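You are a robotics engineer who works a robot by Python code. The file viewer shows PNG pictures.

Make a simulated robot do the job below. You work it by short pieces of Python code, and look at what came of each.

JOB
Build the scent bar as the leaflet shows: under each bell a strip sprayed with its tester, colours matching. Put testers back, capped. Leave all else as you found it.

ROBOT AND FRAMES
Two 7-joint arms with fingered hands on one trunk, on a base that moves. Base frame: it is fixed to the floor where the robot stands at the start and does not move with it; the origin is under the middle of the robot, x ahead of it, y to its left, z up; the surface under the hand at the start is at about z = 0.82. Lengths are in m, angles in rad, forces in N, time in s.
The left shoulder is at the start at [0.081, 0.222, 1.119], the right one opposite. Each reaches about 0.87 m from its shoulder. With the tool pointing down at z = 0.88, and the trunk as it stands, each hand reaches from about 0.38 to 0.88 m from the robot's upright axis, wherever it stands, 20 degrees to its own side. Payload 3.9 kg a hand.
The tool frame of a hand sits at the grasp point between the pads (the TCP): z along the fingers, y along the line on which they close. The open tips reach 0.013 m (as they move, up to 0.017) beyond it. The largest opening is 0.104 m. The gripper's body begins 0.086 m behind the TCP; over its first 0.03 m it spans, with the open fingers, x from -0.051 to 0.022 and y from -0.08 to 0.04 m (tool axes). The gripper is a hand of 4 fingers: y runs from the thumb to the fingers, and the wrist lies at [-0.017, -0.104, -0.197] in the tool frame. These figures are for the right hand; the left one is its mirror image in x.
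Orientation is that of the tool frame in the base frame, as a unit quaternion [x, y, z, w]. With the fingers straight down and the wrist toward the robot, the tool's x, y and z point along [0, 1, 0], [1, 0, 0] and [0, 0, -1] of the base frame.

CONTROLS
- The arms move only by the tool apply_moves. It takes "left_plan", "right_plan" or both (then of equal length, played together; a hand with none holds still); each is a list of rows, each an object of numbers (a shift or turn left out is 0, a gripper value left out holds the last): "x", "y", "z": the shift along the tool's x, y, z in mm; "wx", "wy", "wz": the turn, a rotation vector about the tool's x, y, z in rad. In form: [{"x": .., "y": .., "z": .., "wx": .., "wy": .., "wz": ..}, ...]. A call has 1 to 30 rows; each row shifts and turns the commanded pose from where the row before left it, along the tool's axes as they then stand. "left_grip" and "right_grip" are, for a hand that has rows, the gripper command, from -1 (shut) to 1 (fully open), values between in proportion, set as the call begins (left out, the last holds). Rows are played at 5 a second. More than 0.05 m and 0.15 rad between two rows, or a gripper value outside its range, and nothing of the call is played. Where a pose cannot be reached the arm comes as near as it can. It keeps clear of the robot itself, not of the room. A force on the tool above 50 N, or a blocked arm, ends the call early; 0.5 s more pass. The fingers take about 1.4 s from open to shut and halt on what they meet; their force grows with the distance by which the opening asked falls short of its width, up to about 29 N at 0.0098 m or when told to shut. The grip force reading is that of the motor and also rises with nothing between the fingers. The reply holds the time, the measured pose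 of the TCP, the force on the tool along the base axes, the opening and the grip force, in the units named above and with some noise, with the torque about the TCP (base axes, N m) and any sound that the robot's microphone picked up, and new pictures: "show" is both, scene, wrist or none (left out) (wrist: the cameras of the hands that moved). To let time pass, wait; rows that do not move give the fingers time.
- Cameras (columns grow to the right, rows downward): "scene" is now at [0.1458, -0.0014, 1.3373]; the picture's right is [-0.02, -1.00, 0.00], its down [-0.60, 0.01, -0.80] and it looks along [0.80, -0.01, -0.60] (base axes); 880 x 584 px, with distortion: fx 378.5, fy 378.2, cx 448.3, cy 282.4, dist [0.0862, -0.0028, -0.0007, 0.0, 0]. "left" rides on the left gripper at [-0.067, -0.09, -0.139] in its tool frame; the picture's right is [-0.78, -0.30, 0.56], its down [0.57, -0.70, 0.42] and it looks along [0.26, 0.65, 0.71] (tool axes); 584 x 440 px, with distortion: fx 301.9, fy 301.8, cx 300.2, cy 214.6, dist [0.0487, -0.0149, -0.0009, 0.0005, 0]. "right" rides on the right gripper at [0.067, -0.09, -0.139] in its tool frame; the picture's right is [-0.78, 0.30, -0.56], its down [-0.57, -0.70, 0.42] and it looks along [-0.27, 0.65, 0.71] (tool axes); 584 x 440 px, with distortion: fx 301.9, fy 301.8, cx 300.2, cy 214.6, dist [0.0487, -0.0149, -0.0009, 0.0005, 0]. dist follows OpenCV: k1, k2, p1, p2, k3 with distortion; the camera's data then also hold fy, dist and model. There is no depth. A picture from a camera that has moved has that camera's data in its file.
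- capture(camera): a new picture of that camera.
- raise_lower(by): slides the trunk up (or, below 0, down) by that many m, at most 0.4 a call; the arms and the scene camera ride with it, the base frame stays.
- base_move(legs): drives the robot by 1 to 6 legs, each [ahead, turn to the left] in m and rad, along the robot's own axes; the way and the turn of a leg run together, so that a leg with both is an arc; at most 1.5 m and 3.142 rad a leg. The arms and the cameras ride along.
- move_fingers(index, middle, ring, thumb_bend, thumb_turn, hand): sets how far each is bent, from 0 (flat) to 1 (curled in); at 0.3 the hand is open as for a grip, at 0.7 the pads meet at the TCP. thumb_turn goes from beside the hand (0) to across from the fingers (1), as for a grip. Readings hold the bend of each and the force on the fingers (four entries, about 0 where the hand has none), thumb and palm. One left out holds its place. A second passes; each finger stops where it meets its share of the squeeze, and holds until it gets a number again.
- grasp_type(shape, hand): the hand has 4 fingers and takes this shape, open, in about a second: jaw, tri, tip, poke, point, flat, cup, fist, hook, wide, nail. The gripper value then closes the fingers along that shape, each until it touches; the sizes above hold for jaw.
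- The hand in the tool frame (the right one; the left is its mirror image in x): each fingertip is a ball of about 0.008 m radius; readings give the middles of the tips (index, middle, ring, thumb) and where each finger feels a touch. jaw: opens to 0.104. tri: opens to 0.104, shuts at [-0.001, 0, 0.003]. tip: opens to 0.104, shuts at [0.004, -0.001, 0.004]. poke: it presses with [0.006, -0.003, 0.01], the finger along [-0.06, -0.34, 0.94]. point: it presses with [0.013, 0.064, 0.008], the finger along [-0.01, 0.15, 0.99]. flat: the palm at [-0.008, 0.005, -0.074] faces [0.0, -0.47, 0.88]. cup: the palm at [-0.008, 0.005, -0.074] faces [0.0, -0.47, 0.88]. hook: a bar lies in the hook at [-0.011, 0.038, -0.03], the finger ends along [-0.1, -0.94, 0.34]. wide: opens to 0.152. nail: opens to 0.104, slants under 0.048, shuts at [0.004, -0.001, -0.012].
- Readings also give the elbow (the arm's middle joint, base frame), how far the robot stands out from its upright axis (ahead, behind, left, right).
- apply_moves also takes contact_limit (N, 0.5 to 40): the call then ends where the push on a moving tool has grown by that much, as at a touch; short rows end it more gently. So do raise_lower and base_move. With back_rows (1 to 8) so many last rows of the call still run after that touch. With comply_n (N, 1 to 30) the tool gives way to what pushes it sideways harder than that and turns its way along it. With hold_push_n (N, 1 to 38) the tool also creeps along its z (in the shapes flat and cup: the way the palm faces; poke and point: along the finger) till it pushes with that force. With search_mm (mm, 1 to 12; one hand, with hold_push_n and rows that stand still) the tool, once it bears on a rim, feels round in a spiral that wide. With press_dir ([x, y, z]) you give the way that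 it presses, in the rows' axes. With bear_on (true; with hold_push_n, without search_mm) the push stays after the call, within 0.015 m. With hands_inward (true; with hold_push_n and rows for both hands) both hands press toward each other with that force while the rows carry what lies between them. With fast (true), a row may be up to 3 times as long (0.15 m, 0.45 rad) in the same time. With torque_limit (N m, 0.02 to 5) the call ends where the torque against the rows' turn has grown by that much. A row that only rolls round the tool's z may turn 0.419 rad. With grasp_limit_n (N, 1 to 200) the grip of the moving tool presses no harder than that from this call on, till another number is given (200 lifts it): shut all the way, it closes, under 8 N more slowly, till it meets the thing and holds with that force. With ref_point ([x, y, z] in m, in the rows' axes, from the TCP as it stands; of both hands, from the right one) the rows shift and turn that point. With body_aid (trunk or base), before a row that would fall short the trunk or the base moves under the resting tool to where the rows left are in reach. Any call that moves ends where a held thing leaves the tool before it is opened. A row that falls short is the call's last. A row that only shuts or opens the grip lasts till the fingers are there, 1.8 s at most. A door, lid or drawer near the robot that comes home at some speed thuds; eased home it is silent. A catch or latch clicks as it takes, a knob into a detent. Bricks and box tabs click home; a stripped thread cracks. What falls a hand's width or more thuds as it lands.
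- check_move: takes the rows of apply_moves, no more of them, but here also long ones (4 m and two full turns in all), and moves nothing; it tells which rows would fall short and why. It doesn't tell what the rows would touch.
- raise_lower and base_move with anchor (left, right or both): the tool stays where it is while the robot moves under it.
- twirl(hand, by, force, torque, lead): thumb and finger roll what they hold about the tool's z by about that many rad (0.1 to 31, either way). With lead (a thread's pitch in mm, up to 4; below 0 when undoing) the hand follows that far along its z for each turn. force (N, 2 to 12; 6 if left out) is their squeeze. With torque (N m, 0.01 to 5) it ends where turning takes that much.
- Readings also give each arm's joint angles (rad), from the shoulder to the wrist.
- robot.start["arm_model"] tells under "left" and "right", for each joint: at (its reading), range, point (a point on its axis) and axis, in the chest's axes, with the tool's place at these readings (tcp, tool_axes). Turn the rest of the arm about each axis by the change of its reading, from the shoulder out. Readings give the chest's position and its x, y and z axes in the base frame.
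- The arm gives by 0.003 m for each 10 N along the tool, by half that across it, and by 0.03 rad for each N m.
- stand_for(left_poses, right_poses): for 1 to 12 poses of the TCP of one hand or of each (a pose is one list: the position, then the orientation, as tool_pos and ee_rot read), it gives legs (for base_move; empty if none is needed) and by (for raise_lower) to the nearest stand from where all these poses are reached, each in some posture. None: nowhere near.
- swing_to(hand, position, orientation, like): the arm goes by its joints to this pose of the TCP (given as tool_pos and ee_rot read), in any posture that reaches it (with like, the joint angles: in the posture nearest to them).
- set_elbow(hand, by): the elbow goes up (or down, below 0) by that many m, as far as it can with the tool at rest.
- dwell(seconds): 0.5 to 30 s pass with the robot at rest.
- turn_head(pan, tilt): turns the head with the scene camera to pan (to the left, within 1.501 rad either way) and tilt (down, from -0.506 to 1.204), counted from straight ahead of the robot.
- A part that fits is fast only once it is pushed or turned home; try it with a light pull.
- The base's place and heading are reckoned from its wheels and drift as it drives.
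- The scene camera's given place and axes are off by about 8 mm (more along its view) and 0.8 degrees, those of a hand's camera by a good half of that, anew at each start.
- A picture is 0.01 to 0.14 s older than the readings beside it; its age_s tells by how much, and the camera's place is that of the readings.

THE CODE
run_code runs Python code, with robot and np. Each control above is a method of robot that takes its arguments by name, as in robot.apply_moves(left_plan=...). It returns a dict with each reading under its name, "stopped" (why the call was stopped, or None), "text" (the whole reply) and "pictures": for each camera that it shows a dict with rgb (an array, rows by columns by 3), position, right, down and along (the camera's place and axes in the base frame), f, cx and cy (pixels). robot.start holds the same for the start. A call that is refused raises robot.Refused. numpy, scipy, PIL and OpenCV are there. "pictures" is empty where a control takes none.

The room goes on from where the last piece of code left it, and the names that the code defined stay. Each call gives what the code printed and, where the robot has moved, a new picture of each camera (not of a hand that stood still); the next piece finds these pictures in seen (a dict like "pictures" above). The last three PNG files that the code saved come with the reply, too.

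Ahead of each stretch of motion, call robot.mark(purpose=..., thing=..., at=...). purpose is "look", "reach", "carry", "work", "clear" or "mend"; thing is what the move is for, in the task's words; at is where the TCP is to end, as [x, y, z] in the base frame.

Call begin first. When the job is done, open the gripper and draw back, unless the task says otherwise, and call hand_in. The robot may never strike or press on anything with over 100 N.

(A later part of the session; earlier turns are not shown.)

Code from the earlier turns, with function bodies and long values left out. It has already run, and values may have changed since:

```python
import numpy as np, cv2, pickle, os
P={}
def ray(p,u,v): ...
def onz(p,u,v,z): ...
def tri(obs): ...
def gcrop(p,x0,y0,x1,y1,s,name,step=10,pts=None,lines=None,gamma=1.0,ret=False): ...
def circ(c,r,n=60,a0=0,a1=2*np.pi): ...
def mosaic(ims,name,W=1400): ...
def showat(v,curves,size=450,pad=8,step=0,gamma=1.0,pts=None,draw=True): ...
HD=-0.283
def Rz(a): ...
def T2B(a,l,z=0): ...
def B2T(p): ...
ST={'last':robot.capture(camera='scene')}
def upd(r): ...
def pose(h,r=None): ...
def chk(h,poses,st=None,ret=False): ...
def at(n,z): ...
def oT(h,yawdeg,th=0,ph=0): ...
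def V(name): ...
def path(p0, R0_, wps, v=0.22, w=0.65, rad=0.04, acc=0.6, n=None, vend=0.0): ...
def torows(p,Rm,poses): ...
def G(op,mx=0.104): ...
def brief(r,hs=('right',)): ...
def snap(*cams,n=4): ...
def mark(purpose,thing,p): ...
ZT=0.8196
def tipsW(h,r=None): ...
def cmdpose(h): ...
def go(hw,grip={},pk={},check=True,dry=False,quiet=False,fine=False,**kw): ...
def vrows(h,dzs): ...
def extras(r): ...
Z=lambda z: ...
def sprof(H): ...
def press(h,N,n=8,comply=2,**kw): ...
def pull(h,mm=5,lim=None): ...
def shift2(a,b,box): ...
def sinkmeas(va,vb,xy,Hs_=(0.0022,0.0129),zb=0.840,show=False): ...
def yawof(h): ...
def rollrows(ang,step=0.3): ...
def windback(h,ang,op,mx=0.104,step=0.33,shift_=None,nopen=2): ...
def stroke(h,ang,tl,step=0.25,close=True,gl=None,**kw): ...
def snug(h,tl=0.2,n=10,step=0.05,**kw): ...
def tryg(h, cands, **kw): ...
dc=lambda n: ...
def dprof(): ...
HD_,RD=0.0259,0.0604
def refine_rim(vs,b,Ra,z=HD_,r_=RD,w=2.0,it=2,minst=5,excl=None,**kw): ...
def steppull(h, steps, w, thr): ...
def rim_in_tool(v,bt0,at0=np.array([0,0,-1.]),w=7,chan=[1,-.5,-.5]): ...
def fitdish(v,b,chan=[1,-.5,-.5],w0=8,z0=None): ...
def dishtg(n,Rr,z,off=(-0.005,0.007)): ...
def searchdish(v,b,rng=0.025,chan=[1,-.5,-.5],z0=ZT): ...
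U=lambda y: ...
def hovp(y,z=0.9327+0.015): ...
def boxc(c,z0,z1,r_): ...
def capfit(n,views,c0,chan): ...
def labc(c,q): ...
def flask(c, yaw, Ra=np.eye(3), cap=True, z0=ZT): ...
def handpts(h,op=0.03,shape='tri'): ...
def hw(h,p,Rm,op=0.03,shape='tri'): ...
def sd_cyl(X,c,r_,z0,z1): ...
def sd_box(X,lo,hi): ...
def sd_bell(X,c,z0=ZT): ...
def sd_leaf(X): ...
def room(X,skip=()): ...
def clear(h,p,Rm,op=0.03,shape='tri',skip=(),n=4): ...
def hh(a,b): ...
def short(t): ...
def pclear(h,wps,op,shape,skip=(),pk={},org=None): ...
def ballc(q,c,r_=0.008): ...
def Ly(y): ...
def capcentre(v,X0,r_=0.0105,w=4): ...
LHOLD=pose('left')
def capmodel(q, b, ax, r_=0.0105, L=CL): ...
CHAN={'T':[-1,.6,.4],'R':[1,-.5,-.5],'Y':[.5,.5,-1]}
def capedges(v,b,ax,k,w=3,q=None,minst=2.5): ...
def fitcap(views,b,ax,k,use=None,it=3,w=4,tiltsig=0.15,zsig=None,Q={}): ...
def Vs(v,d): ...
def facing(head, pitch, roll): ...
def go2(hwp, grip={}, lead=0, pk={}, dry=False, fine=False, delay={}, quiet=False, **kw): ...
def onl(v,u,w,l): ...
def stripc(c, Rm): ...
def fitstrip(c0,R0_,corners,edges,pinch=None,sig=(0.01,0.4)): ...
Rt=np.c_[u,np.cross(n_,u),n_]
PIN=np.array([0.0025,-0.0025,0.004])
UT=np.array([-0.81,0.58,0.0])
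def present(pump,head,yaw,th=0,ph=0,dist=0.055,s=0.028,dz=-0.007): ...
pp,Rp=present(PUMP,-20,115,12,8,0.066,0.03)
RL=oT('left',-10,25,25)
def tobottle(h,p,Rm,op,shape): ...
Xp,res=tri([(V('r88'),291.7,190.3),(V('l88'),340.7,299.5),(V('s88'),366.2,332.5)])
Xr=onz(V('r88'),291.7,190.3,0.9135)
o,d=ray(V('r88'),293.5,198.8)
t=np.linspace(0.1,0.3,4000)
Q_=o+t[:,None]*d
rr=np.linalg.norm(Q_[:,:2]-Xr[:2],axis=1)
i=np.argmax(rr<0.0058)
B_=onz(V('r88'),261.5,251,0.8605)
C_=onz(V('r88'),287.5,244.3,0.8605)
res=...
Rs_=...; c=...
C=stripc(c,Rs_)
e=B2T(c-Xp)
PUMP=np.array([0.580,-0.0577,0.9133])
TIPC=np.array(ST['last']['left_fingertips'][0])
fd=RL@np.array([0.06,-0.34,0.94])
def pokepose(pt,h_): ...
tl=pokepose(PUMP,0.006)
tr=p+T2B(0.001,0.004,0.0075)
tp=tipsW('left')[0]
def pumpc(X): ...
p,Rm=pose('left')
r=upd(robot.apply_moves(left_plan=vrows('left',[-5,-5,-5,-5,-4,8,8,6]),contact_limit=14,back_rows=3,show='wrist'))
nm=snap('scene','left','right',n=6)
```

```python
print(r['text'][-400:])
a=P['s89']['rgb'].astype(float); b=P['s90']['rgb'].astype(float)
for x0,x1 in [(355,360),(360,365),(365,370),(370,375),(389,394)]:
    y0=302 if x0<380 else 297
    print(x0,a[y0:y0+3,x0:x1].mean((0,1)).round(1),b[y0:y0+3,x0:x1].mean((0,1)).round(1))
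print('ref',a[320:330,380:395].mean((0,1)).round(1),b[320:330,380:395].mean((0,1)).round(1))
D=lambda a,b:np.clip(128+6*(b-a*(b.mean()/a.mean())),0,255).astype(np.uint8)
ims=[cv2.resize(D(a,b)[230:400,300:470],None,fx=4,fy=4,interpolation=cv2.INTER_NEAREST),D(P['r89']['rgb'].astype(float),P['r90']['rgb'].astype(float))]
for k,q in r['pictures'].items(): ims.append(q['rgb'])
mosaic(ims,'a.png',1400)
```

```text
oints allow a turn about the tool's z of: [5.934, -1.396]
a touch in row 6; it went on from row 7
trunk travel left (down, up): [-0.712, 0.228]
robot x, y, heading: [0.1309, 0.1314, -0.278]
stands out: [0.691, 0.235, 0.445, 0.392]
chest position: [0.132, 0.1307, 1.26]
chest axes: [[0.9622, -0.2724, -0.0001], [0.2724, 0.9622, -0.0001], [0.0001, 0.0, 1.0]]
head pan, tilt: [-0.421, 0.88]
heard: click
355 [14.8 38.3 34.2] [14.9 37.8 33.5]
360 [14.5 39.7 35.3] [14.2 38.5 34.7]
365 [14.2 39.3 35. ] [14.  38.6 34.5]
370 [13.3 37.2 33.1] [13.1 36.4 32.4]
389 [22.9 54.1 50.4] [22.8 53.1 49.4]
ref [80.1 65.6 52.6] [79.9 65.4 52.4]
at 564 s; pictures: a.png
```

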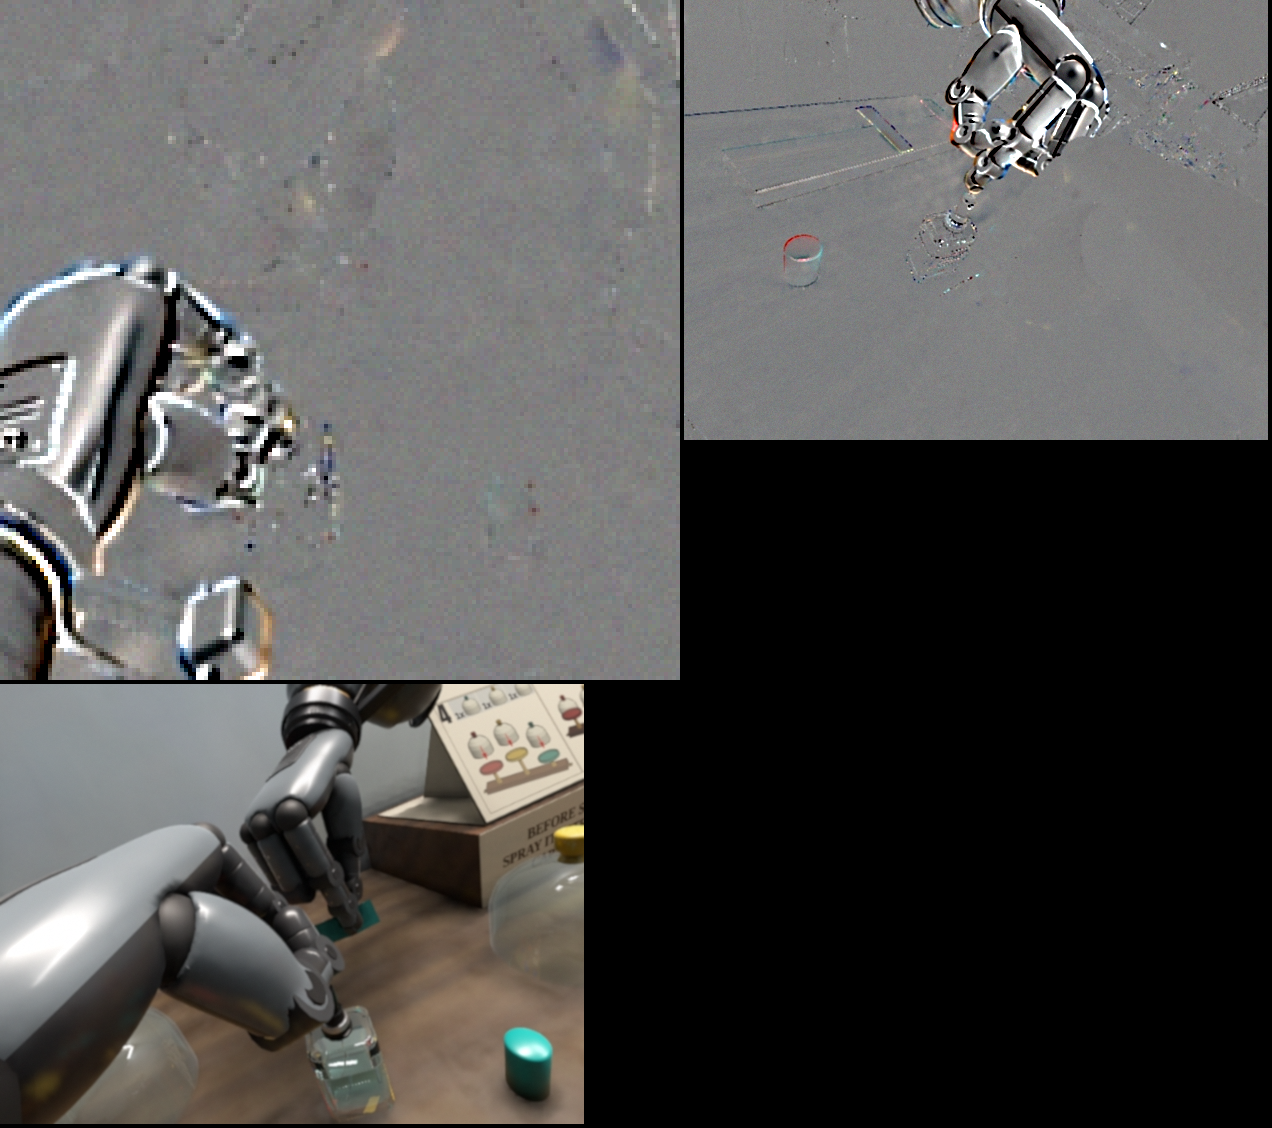

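```python
p,Rm=pose('left')
mark('work','teal tester pump',p+[0,0,-0.018])
r=upd(robot.apply_moves(left_plan=vrows('left',[-8,-10,-8]),show='both')); brief(r,['left']); extras(r)
pics=r['pictures']; c=robot.capture(camera='right')['pictures']['right']
r2=upd(robot.apply_moves(left_plan=vrows('left',[10,10,6]))); brief(r2,['left']); extras(r2)
nm=snap('scene','left','right',n=10)
mosaic([gcrop(pics['scene'],320,260,440,380,5,None,0,ret=True,gamma=0.6),gcrop(pics['left'],270,190,420,380,4,None,0,ret=True,gamma=0.6),gcrop(c,222,155,342,305,5,None,10,ret=True,gamma=0.6)],'a.png',1900)
def stripcol(k):
    a=P[k]['rgb'].astype(float)
    return [a[302:305,356:374].mean((0,1)).round(2),a[297:300,389:394].mean((0,1)).round(2),'finger',a[288:294,376:380].mean().round(2),'table',a[310:316,365:385].mean().round(2)]
for k in ('s89','s90',nm[0]): print(k,stripcol(k))
```

```text
left T [0.5774 0.1132 0.9183] B [ 0.586  -0.0525  0.9183] F [-0.2, 3.5, 21.5] M [-0.05, 0.08, -0.01] op 0.0 gf 0.0 ff [21.4, 0.0, 0.0, 0.1, 0.1, 0.1]
   q [0.248, 0.632, -1.068, 1.962, -0.483, -0.651, 1.569] elbowT [0.246  0.5314 1.0195] z [ 0.1614 -0.5648 -0.8093] tips [[-0.0057, -0.0084, -0.0004], [0.0113, -0.0043, -0.0453], [0.0306, -0.0065, -0.0537], [-0.0177, -0.0013, -0.0356]]
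t 565.3 stopped None chest z 1.2594 {'left_touch': [[-0.0022, -0.0059, 0.0081], None, None, None], "left joints allow a turn about the tool's z of": [5.934, -1.396], 'heard': 'click'}
['heard: click']
left T [0.5812 0.1115 0.9309] B [ 0.5892 -0.0552  0.9309] F [-0.2, -0.3, -0.7] M [-0.02, 0.01, 0.03] op 0.0 gf 0.1 ff [0.1, 0.0, 0.0, 0.0, 0.1, 0.0]
   q [0.29, 0.658, -1.084, 2.012, -0.422, -0.712, 1.553] elbowT [0.2569 0.5364 1.0275] z [ 0.1528 -0.5519 -0.8198] tips [[-0.0068, 0.0029, 0.0046], [0.0113, -0.0043, -0.0453], [0.0306, -0.0065, -0.0537], [-0.0074, -0.0032, -0.0403]]
t 566.6 stopped None chest z 1.2587 {"left joints allow a turn about the tool's z of": [5.934, -1.396]}
[]
views ['s91', 'l91', 'r91']
s89 [array([14.2 , 38.78, 34.56]), array([22.93, 54.13, 50.4 ]), 'finger', np.float64(44.93), 'table', np.float64(53.03)]
s90 [array([14.04, 37.96, 33.94]), array([22.8 , 53.07, 49.4 ]), 'finger', np.float64(44.99), 'table', np.float64(53.03)]
s91 [array([15.39, 37.33, 33.54]), array([22.53, 52.53, 48.8 ]), 'finger', np.float64(43.0), 'table', np.float64(53.22)]
at 567 s; pictures: scene, a.png
```

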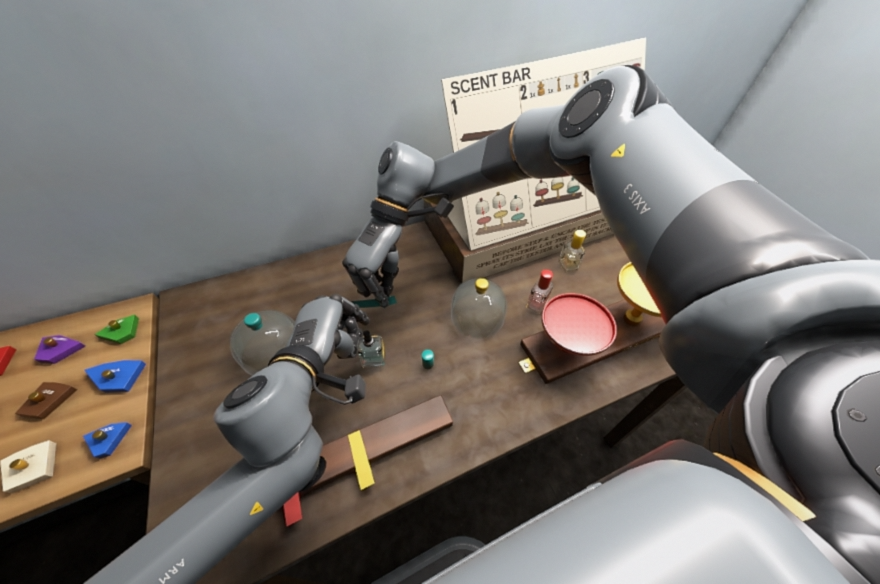

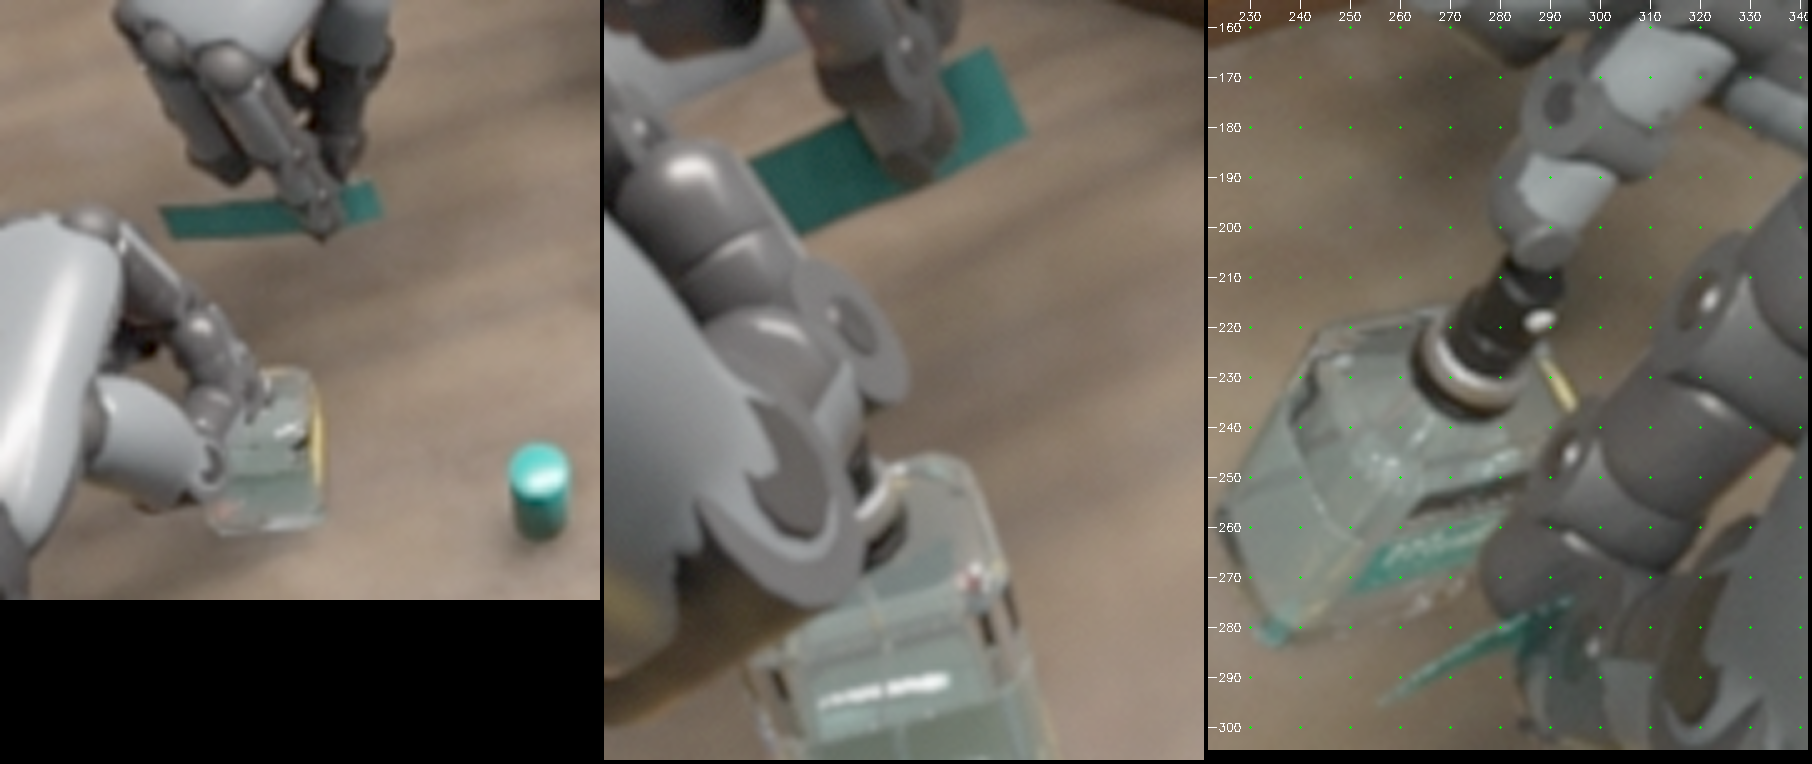

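```python
def orth(M): u_,_,vt=np.linalg.svd(M); return u_@vt
SC_t=np.array([-0.0174,0.0051,0.0083]); SR_t=orth(np.array([[-0.799,0.0445,0.5935],[0.5731,-0.2106,0.7873],[0.1599,0.9691,0.1428]]))
FLOOR={'T':0.870+0.0185,'R':0.895+0.0185,'Y':0.920+0.0185}; PEG={'T':'peg3','R':'peg1','Y':'peg2'}
def laypose(k,hu,lean=20,gap=0.005,off=0.005):
    u=T2B(np.cos(np.radians(hu)),np.sin(np.radians(hu))); nh=np.cross([0,0,1.],u); s,c=np.sin(np.radians(lean)),np.cos(np.radians(lean))
    n_=nh*c+np.array([0,0,s]); W_=np.c_[u,np.cross(n_,u),n_]; Rm=W_@SR_t.T
    cen=at(PEG[k],FLOOR[k]+gap+0.01*c)+off*nh
    return cen-Rm@SC_t,Rm
pd,Rd=laypose('T',-5)
print(B2T(pd),Rz(-HD)@Rd,clear('right',pd,Rd,0.045,'tip',('dishT',)),[ (pd+Rd@np.array(t))[2]-FLOOR['T'] for t in ([0.007,0.0025,0.0045],[-0.002,-0.007,0.003],[0,-0.028,0.003])])
p,Rm=pose('right')
wr=[(p+T2B(0.0,-0.03,0.06),Rm),(T2B(0.555,-0.15,1.02),oT('right',80,5,8)),(T2B(0.47,-0.45,1.01),Rd),(pd+[0,0,0.07],Rd),(pd+[0,0,0.022],Rd)]
pq,Rq=pose('left')
wl=[(pq+[0,0,0.015],Rq),(LHOLD[0]-LHOLD[1][:,2]*0.06+[0,0,0.055],LHOLD[1])]
print(pclear('right',wr,0.0,'tip'))
ps_=go2({'left':wl,'right':wr},pk=dict(v=0.17,w=0.55,rad=0.03),dry=True)
print([hh(('left',*a,0.0,'tip'),('right',*b,0.0,'tip'))[0] for a,b in zip(ps_['left'],ps_['right'])])
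print([tobottle('left',*a,0.0,'tip') for a in ps_['left']])
```

```text
[ 0.431  -0.5218  0.9105] [[-0.7488  0.6314  0.2014]
 [ 0.6427  0.6176  0.4533]
 [ 0.1618  0.4689 -0.8683]] [('board', 46), ('dishY', 47), ('table', 67), ('bellR', 95)] [np.float64(0.02042590890394058), np.float64(0.015817480169281195), np.float64(0.006294431420248325)]
[('dishT', 23), ('leaf', 48), ('dishY', 49), ('bellY', 72)]
DRY 23 right hand would fall short: row 20, 21, 22, 23 (row 20: joint 3, 6 at its end (1 is at the shoulder); short by 0.01 m and 0.0 rad; no clear posture reaches the last pose from here; it does with the t
[20, 35, 56, 85, 116, 151, 188, 224, 260, 295, 330, 365, 400, 435, 470, 504, 539, 573, 604, 634, 653, 655, 655]
[7, 11, 16, 18, 20, 21, 23, 24, 25, 27, 28, 30, 32, 34, 36, 38, 40, 41, 42, 43, 44, 44, 44]
at 567 s; pictures: scene
```

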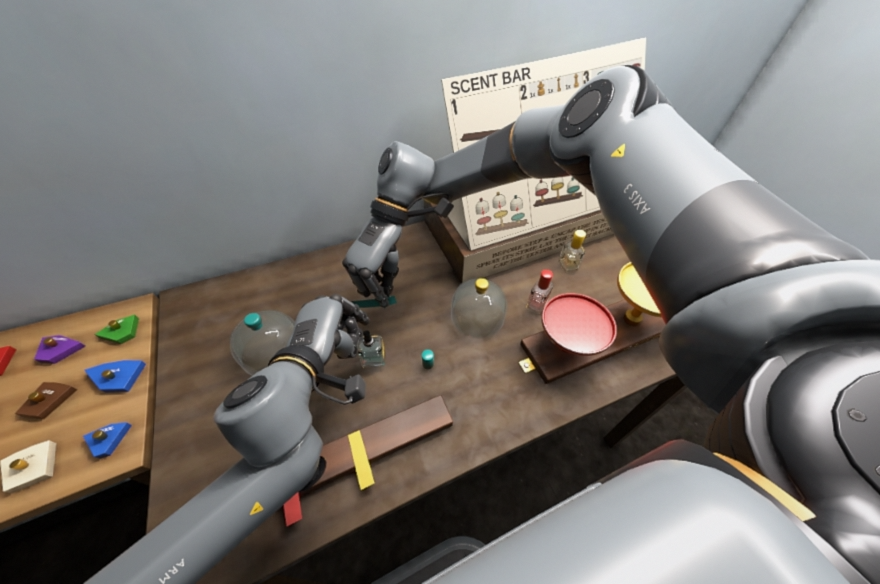

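```python
best=None
for hu in (-35,-50,-20,-65,10,25):
    pd,Rd=laypose('T',hu,lean=17)
    wr=[(p+T2B(0.0,-0.03,0.06),Rm),(T2B(0.555,-0.15,1.02),oT('right',hu+90,5,8)),(T2B(0.48,-0.45,1.01),Rd),(pd+[0,0,0.07],Rd),(pd+[0,0,0.022],Rd)]
    org=cmdpose('right'); t=robot.check_move(right_plan=torows(*org,path(*org,wr+[(pd,Rd)],v=0.17,w=0.55,rad=0.03)))['text']
    print(hu,short(t),pclear('right',wr,0.0,'tip',('dishT',)))
    if t.startswith('every') and best is None: best=(hu,pd,Rd,wr)
```

```text
-35 ok [('dishY', 49), ('leaf', 50), ('bellY', 72), ('board', 79)]
-50 ok [('dishY', 48), ('leaf', 50), ('bellY', 72), ('board', 79)]
-20 ok [('leaf', 49), ('dishY', 49), ('bellY', 72), ('board', 79)]
Traceback (most recent call last):
  File "code191", line 6, in <module>
    org=cmdpose('right'); t=robot.check_move(right_plan=torows(*org,path(*org,wr+[(pd,Rd)],v=0.17,w=0.55,rad=0.03)))['text']
                            ~~~~~~~~~~~~~~~~^^^^^^^^^^^^^^^^^^^^^^^^^^^^^^^^^^^^^^^^^^^^^^^^^^^^^^^^^^^^^^^^^^^^^^^^
Refused: the rows must be a list of 1 to 30 entries
at 567 s; pictures: scene
```

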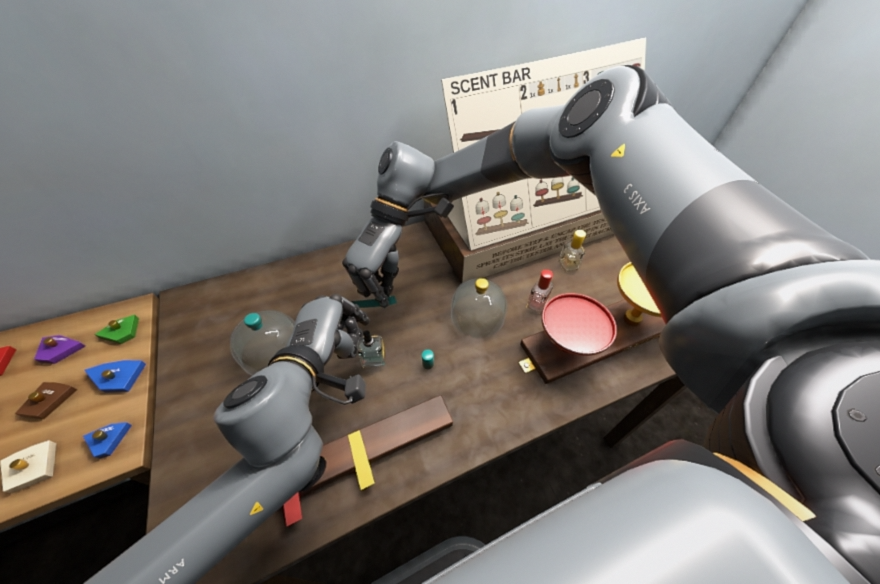

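```python
hu,pd,Rd,wr=best
mark('carry','teal strip',pd)
r=go2({'left':wl,'right':wr},pk=dict(v=0.17,w=0.55,rad=0.03))
nm=snap('scene','right','left')
p,Rm=pose('right'); C=stripc(p+Rm@SC_t,Rm@SR_t)
mosaic([showat(v,[C[[0,1,2,3,0]],at('peg3',0.87)+circ([0,0,HD_],RD,90)],650,pad=15,gamma=0.7,step=10) for v in nm[:2]],'a.png')
```

```text
26 rows
left T [0.5915 0.1502 0.9473] B [ 0.6099 -0.0209  0.9473] F [0.4, 0.5, 0.0] M [0.0, -0.02, -0.01] op 0.0 gf 0.1 ff [0.1, 0.1, 0.0, 0.1, 0.0, 0.0]
   q [0.819, 1.068, -1.335, 2.037, 0.845, -0.262, 1.321] elbowT [0.3425 0.6003 1.1794] z [-0.4324 -0.5923 -0.6798] tips [[-0.007, 0.0003, 0.003], [0.0113, -0.0043, -0.0453], [0.0306, -0.0065, -0.0537], [-0.0074, -0.0032, -0.0403]]
right T [ 0.4385 -0.5137  0.9335] B [ 0.2776 -0.6157  0.9335] F [0.2, -0.1, -0.6] M [-0.05, -0.01, -0.02] op 0.0002 gf 10.0 ff [0.0, 0.1, 0.0, 0.0, 0.0, 0.1]
   q [0.634, 1.731, -2.114, 1.147, 1.023, 1.3, 0.775] elbowT [ 0.2034 -0.3474  1.2903] z [ 0.4347  0.1368 -0.8901] tips [[0.0068, 0.0025, 0.0045], [-0.0114, -0.0018, -0.0566], [-0.03, -0.0044, -0.0642], [-0.0016, -0.0072, 0.0028]]
t 572.2 stopped None chest z 1.2602 {"left joints allow a turn about the tool's z of": [5.934, -2.443], "right joints allow a turn about the tool's z of": [1.222, -0.524]}
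views ['s92', 'r92', 'l92']
at 572 s; pictures: scene, right, left, a.png
```

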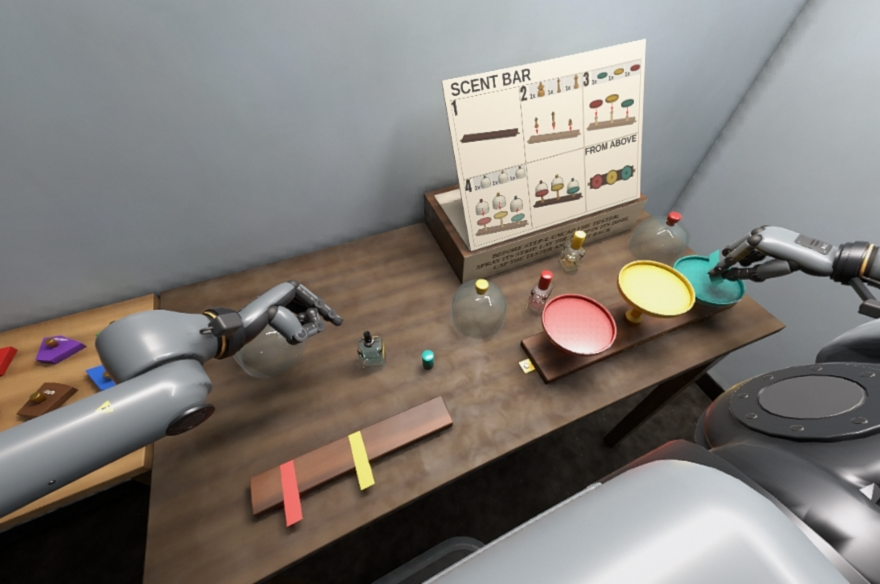

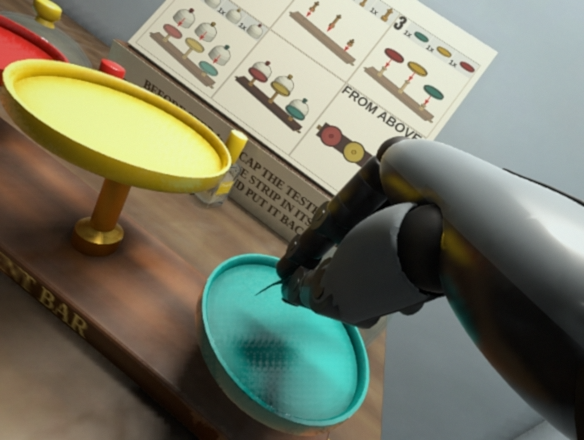

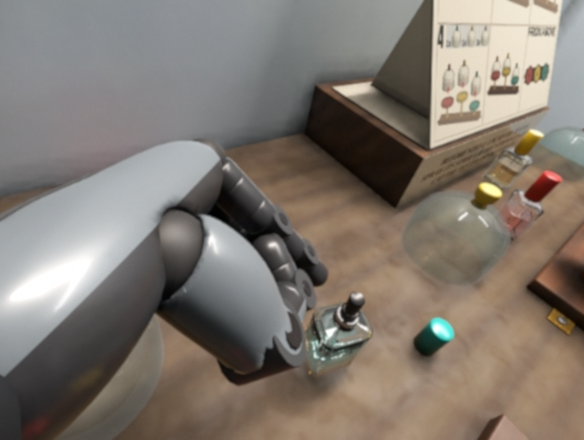

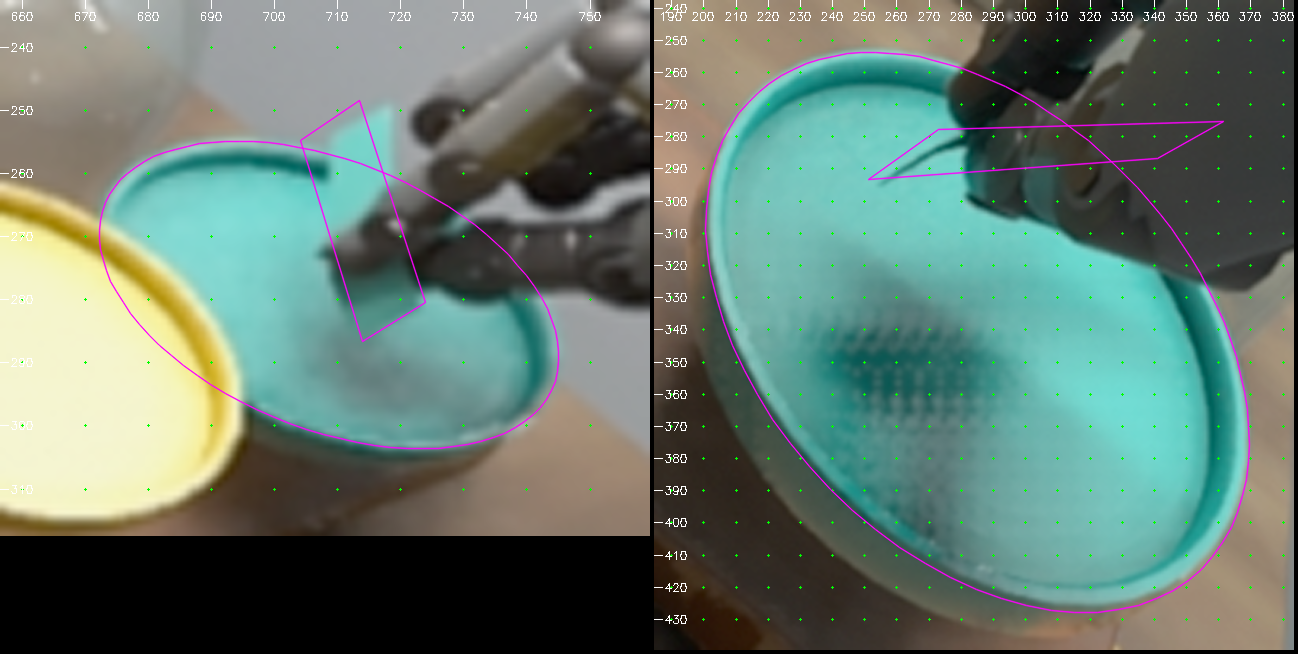

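```python
nh=np.cross([0,0,1.],T2B(np.cos(np.radians(hu)),np.sin(np.radians(hu))))
tg=pd+0.002*nh+[0,0,-0.001]
mark('carry','teal strip',tg)
r=go({'right':[(tg,Rd)]},pk=dict(v=0.04))
nm0=snap('scene','right')
mark('clear','teal strip',tg+[0,0,0.03])
r=upd(robot.apply_moves(right_plan=vrows('right',[0,1,2,2,2,4,8,10]),right_grip=G(0.042),grasp_limit_n=200)); brief(r); extras(r)
nm=snap('scene','right')
mosaic([showat(v,[at('peg3',0.87)+circ([0,0,HD_],RD,90)],600,pad=15,gamma=0.9,step=10,draw=False) for v in nm0+nm],'a.png')
```

```text
4 rows
right T [ 0.4393 -0.5141  0.9103] B [ 0.2783 -0.6163  0.9103] F [-0.2, -0.4, -0.3] M [-0.01, -0.02, 0.02] op 0.0002 gf 9.8 ff [0.0, 0.0, 0.1, 0.1, 0.0, 0.0]
   q [0.59, 1.66, -2.11, 1.094, 1.072, 1.312, 0.752] elbowT [ 0.2107 -0.349   1.2695] z [ 0.4347  0.1368 -0.8901] tips [[0.0068, 0.0025, 0.0045], [-0.0114, -0.0018, -0.0566], [-0.03, -0.0044, -0.0642], [-0.0016, -0.0072, 0.0028]]
t 573.6 stopped None chest z 1.2602 {"right joints allow a turn about the tool's z of": [1.222, -0.524]}
views ['s93', 'r93']
right T [ 0.4407 -0.513   0.9385] B [ 0.2799 -0.6156  0.9385] F [-1.5, 0.3, -0.1] M [-0.02, -0.02, 0.02] op 0.0434 gf 0.0 ff [0.0, 0.0, 0.0, 0.0, 0.1, 0.1]
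   q [0.635, 1.758, -2.089, 1.173, 0.998, 1.281, 0.782] elbowT [ 0.2011 -0.3452  1.2947] z [ 0.4334  0.1382 -0.8906] tips [[0.0088, 0.0277, 0.004], [-0.0111, -0.0047, -0.0459], [-0.0304, -0.0071, -0.0544], [0.0008, -0.0314, 0.0025]]
t 576.6 stopped None chest z 1.2602 {"right joints allow a turn about the tool's z of": [1.047, -0.698]}
[]
views ['s94', 'r94']
at 577 s; pictures: scene, right, a.png
```

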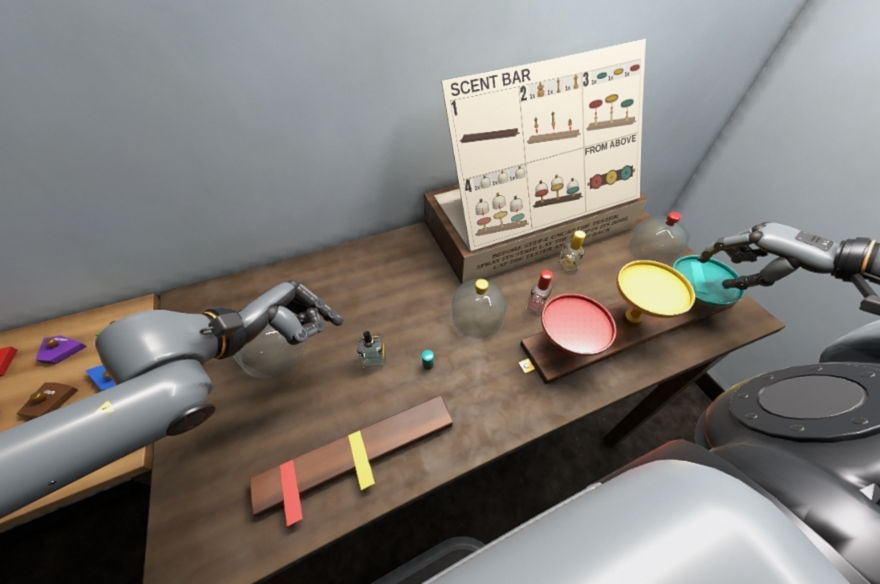

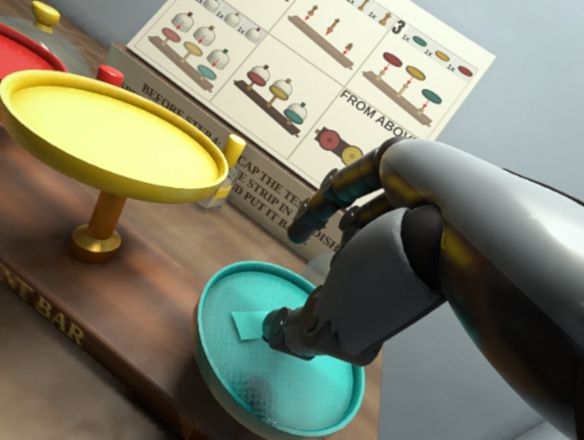

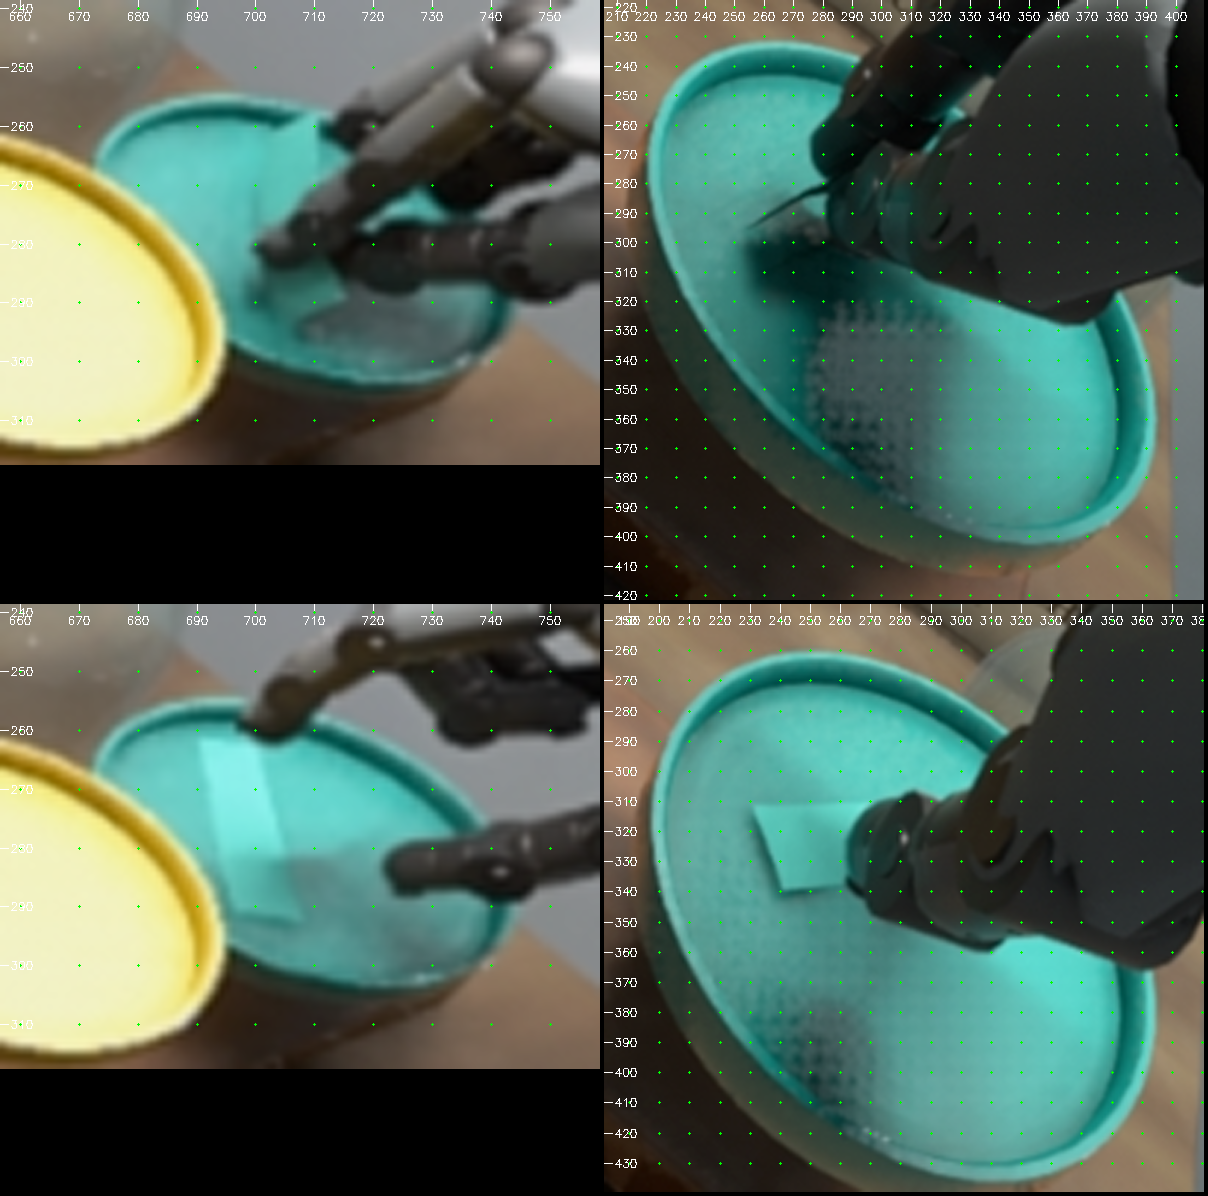

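```python
def stripin(k,v,qs,chan=None,dz=0.001):
    b,e=fitdish(v,at(PEG[k],FLOOR[k]-0.0185),w0=2.5,chan=CHAN[k],z0=FLOOR[k]-0.0185)
    X=np.array([onz(V(v),*q,FLOOR[k]+dz) for q in qs]); D=np.array([B2T(x-b)[:2] for x in X])
    print(v,'corners from dish centre',D.round(4).tolist(),'radii',np.linalg.norm(D,axis=1).round(4),'sides',np.linalg.norm(D-np.roll(D,1,0),axis=1).round(4)); return b,X
b,X=stripin('T','s94',[(690.3,261.5),(699.8,261),(708,292.7),(696.5,290.3)])
b2,X2=stripin('T','r94',[(231,311),(240.7,340)])
for q,s in [((231,311),(696.5,290.3)),((240.7,340),(708,292.7))]: print(tri([(V('r94'),*q),(V('s94'),*s)]))
ims=[showat(v,[at(n,ZT)+circ([0,0,z],r_,60) for z,r_ in ((0,0.053),(0.104,0.013))],620,pad=15,step=10) for v,n in (('r56','bellT'),('r57','bellT'),('l74','bellY'),('l88','bellY'),('r70','bellY'),('r47','bellR'))]
mosaic(ims,'a.png',1900)
```

```text
s94 [ 0.2817 -0.6328  0.0585] [ 0.2836 -0.6313] [ 0.4486 -0.527   0.87  ] 118
s94 corners from dish centre [[0.0473, -0.0154], [0.0411, -0.0331], [-0.0251, 0.0162], [-0.0128, 0.0306]] radii [0.0497 0.0527 0.0299 0.0332] sides [0.0756 0.0187 0.0825 0.019 ]
r94 [ 0.2822 -0.6346  0.0598] [ 0.2821 -0.6352] [ 0.4482 -0.5312  0.87  ] 76
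r94 corners from dish centre [[-0.0128, 0.0364], [-0.0256, 0.0207]] radii [0.0386 0.0329] sides [0.0201 0.0201]
(array([ 0.2796, -0.5968,  0.8903]), [array([ 0.6, -0.4]), array([-0. ,  0.2])])
(array([ 0.2638, -0.6084,  0.8894]), [array([ 0.5, -0.4]), array([-0. ,  0.2])])
at 577 s; pictures: a.png
```

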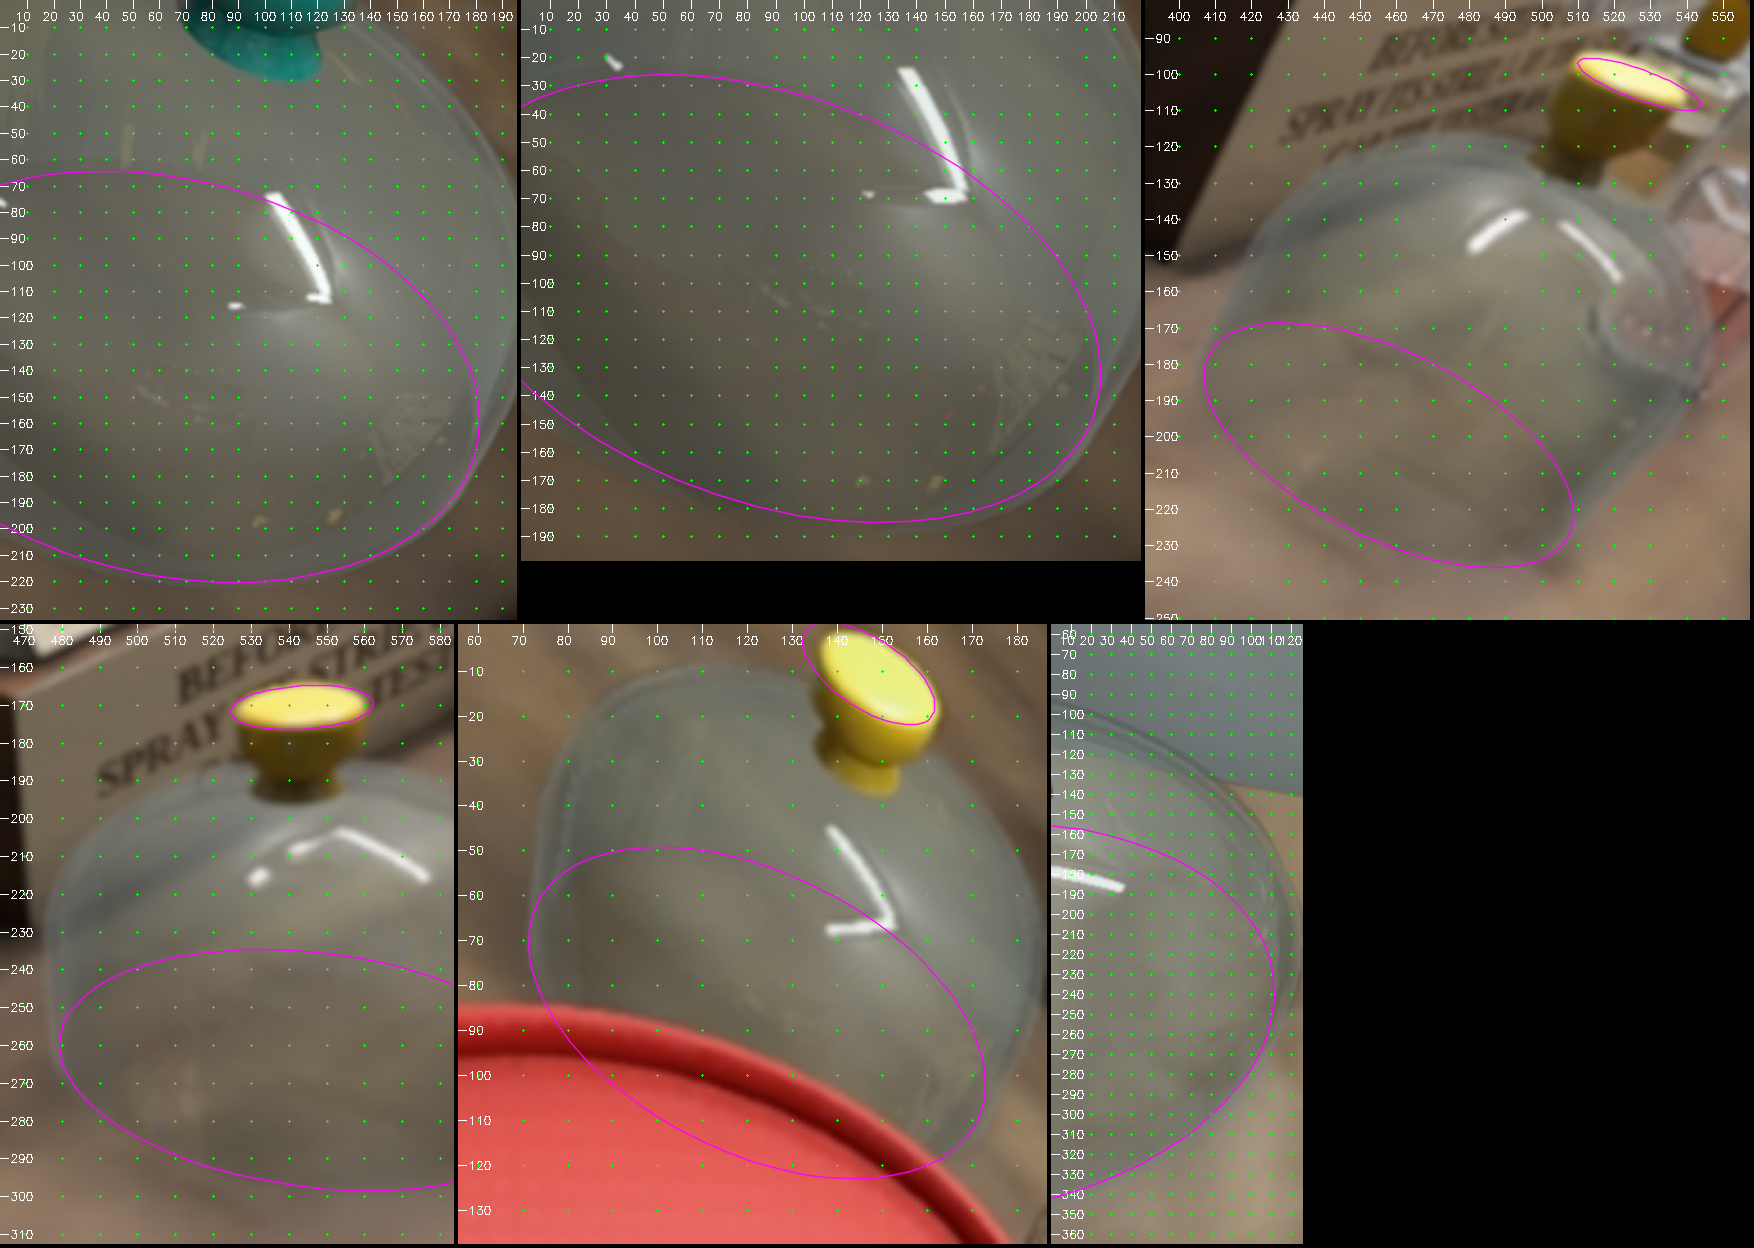

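```python
SCEN=T2B(0.4485+0.0125,-0.5311+0.004,FLOOR['T'])
mark('mend','teal strip',SCEN+T2B(-0.1,-0.03,-0.012))
r=upd(robot.grasp_type(shape='flat',hand='right')); brief(r)
tips=np.array(r['right_fingertips'])
for ph,th in [(-10,0),(-15,-5),(-20,0),(-10,-8)]:
    Rf=oT('right',18,th,ph); tg=SCEN+[0,0,0.0065]-Rf@tips[1]
    print(ph,th,B2T(tg),((tg+tips@Rf.T)[:,2]-FLOOR['T']).round(4),short(chk('right',[(tg+[0,0,0.03],Rf),(tg,Rf),(tg+T2B(-0.0125,-0.004),Rf)])))
```

```text
right T [ 0.4407 -0.5128  0.9383] B [ 0.28   -0.6155  0.9383] F [0.5, -0.4, 0.3] M [-0.01, -0.01, -0.01] op 0.0962 gf 0.0 ff [0.1, 0.1, 0.0, 0.0, 0.0, 0.1]
   q [0.634, 1.756, -2.089, 1.171, 1.0, 1.283, 0.782] elbowT [ 0.2007 -0.3468  1.2941] z [ 0.4334  0.1382 -0.8906] tips [[0.0163, 0.094, -0.0218], [-0.01, 0.103, -0.0159], [-0.038, 0.0912, -0.0179], [0.0446, 0.0535, -0.045]]
t 577.5 stopped None chest z 1.2602 {}
-10 0 [ 0.3588 -0.5498  0.8972] [0.0139 0.0065 0.0105 0.0438] ok
-15 -5 [ 0.3596 -0.551   0.9055] [0.0123 0.0065 0.0138 0.0427] ok
-20 0 [ 0.3607 -0.5492  0.9153] [0.0151 0.0065 0.0124 0.0508] ok
-10 -8 [ 0.3593 -0.5521  0.896 ] [0.0102 0.0065 0.0143 0.036 ] ok
at 577 s; pictures: scene, right
```

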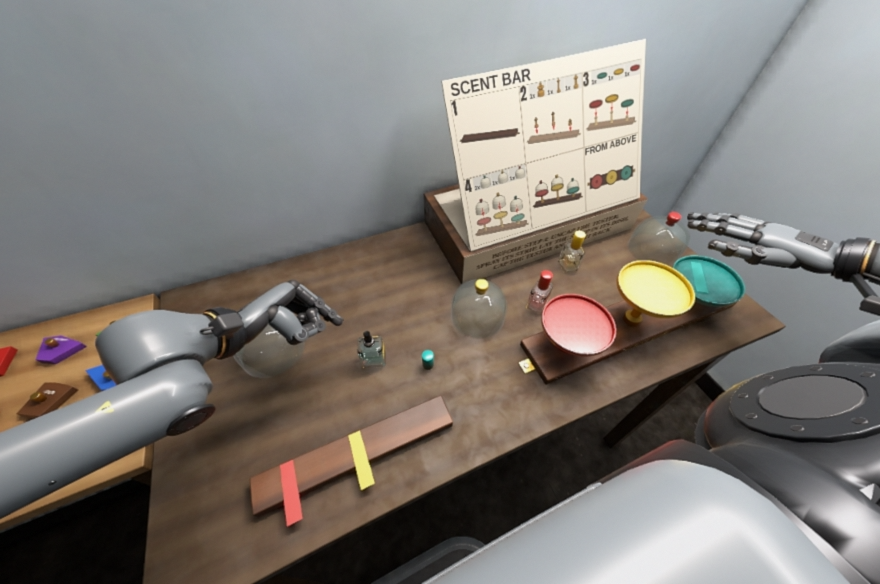

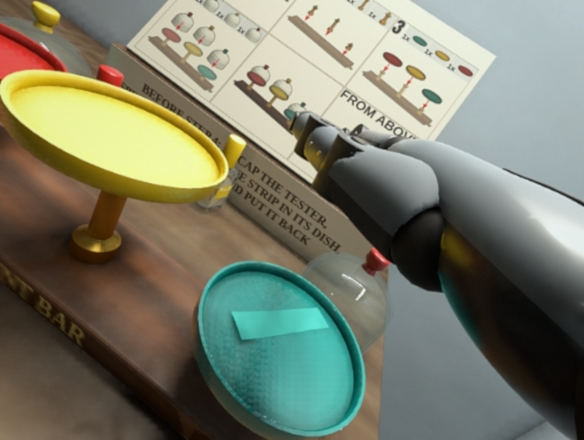

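```python
nm=snap('right','scene')
gcrop(P[nm[0]],215,290,345,355,8,'b.png',10)
b2,X2=stripin('T',nm[0],[(231,311),(240.7,340),(328.3,328.7),(317.3,308.7)])
SCEN=np.r_[X2.mean(0)[:2],FLOOR['T']]; dv=b2-SCEN; dv[2]=0; print(B2T(dv))
p,Rm=pose('right'); tw=np.array(robot.check_move(right_plan=[{'x':0.0}])['right fingertips at the last pose, as now bent (base frame)']); tips=(tw-p)@Rm; print(tips)
Rf=oT('right',18,-3,-12); tg=SCEN+[0,0,0.0065]-Rf@tips[1]
mark('mend','teal strip',tg)
r=go({'right':[(tg+[0,0,0.035],Rf),(tg+[0,0,0.008],Rf)]},pk=dict(v=0.1,rad=0.015),fine=True)
print(tipsW('right')[1]-SCEN)
```

```text
views ['r95', 's95']
r95 [ 0.2822 -0.6347  0.06  ] [ 0.2824 -0.6352] [ 0.4485 -0.531   0.87  ] 55
r95 corners from dish centre [[-0.0133, 0.0364], [-0.026, 0.0208], [0.0332, -0.0268], [0.0447, -0.0131]] radii [0.0387 0.0333 0.0427 0.0466] sides [0.0762 0.0201 0.076  0.0179]
[-0.0097 -0.0043  0.    ]
[[ 0.0163  0.0928 -0.0226]
 [-0.0107  0.1019 -0.0166]
 [-0.037   0.0911 -0.0178]
 [ 0.046   0.0518 -0.045 ]]
8 rows
right T [ 0.355  -0.5493  0.908 ] B [ 0.1875 -0.6266  0.908 ] F [0.1, 0.1, -0.2] M [-0.04, 0.02, -0.01] op 0.0962 gf 0.0 ff [0.0, 0.0, 0.0, 0.1, 0.0, 0.1]
   q [0.682, 1.965, -1.997, 1.312, 0.26, 0.737, 1.087] elbowT [ 0.1681 -0.3399  1.3423] z [-0.2056 -0.0561 -0.977 ] tips [[0.017, 0.0948, -0.0244], [-0.0112, 0.106, -0.0197], [-0.0377, 0.0939, -0.0197], [0.0411, 0.056, -0.0463]]
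t 579.6 stopped None chest z 1.2602 {"right joints allow a turn about the tool's z of": [4.014, -1.222]}
[0.0028 0.0006 0.0173]
at 580 s; pictures: scene, right, b.png
```

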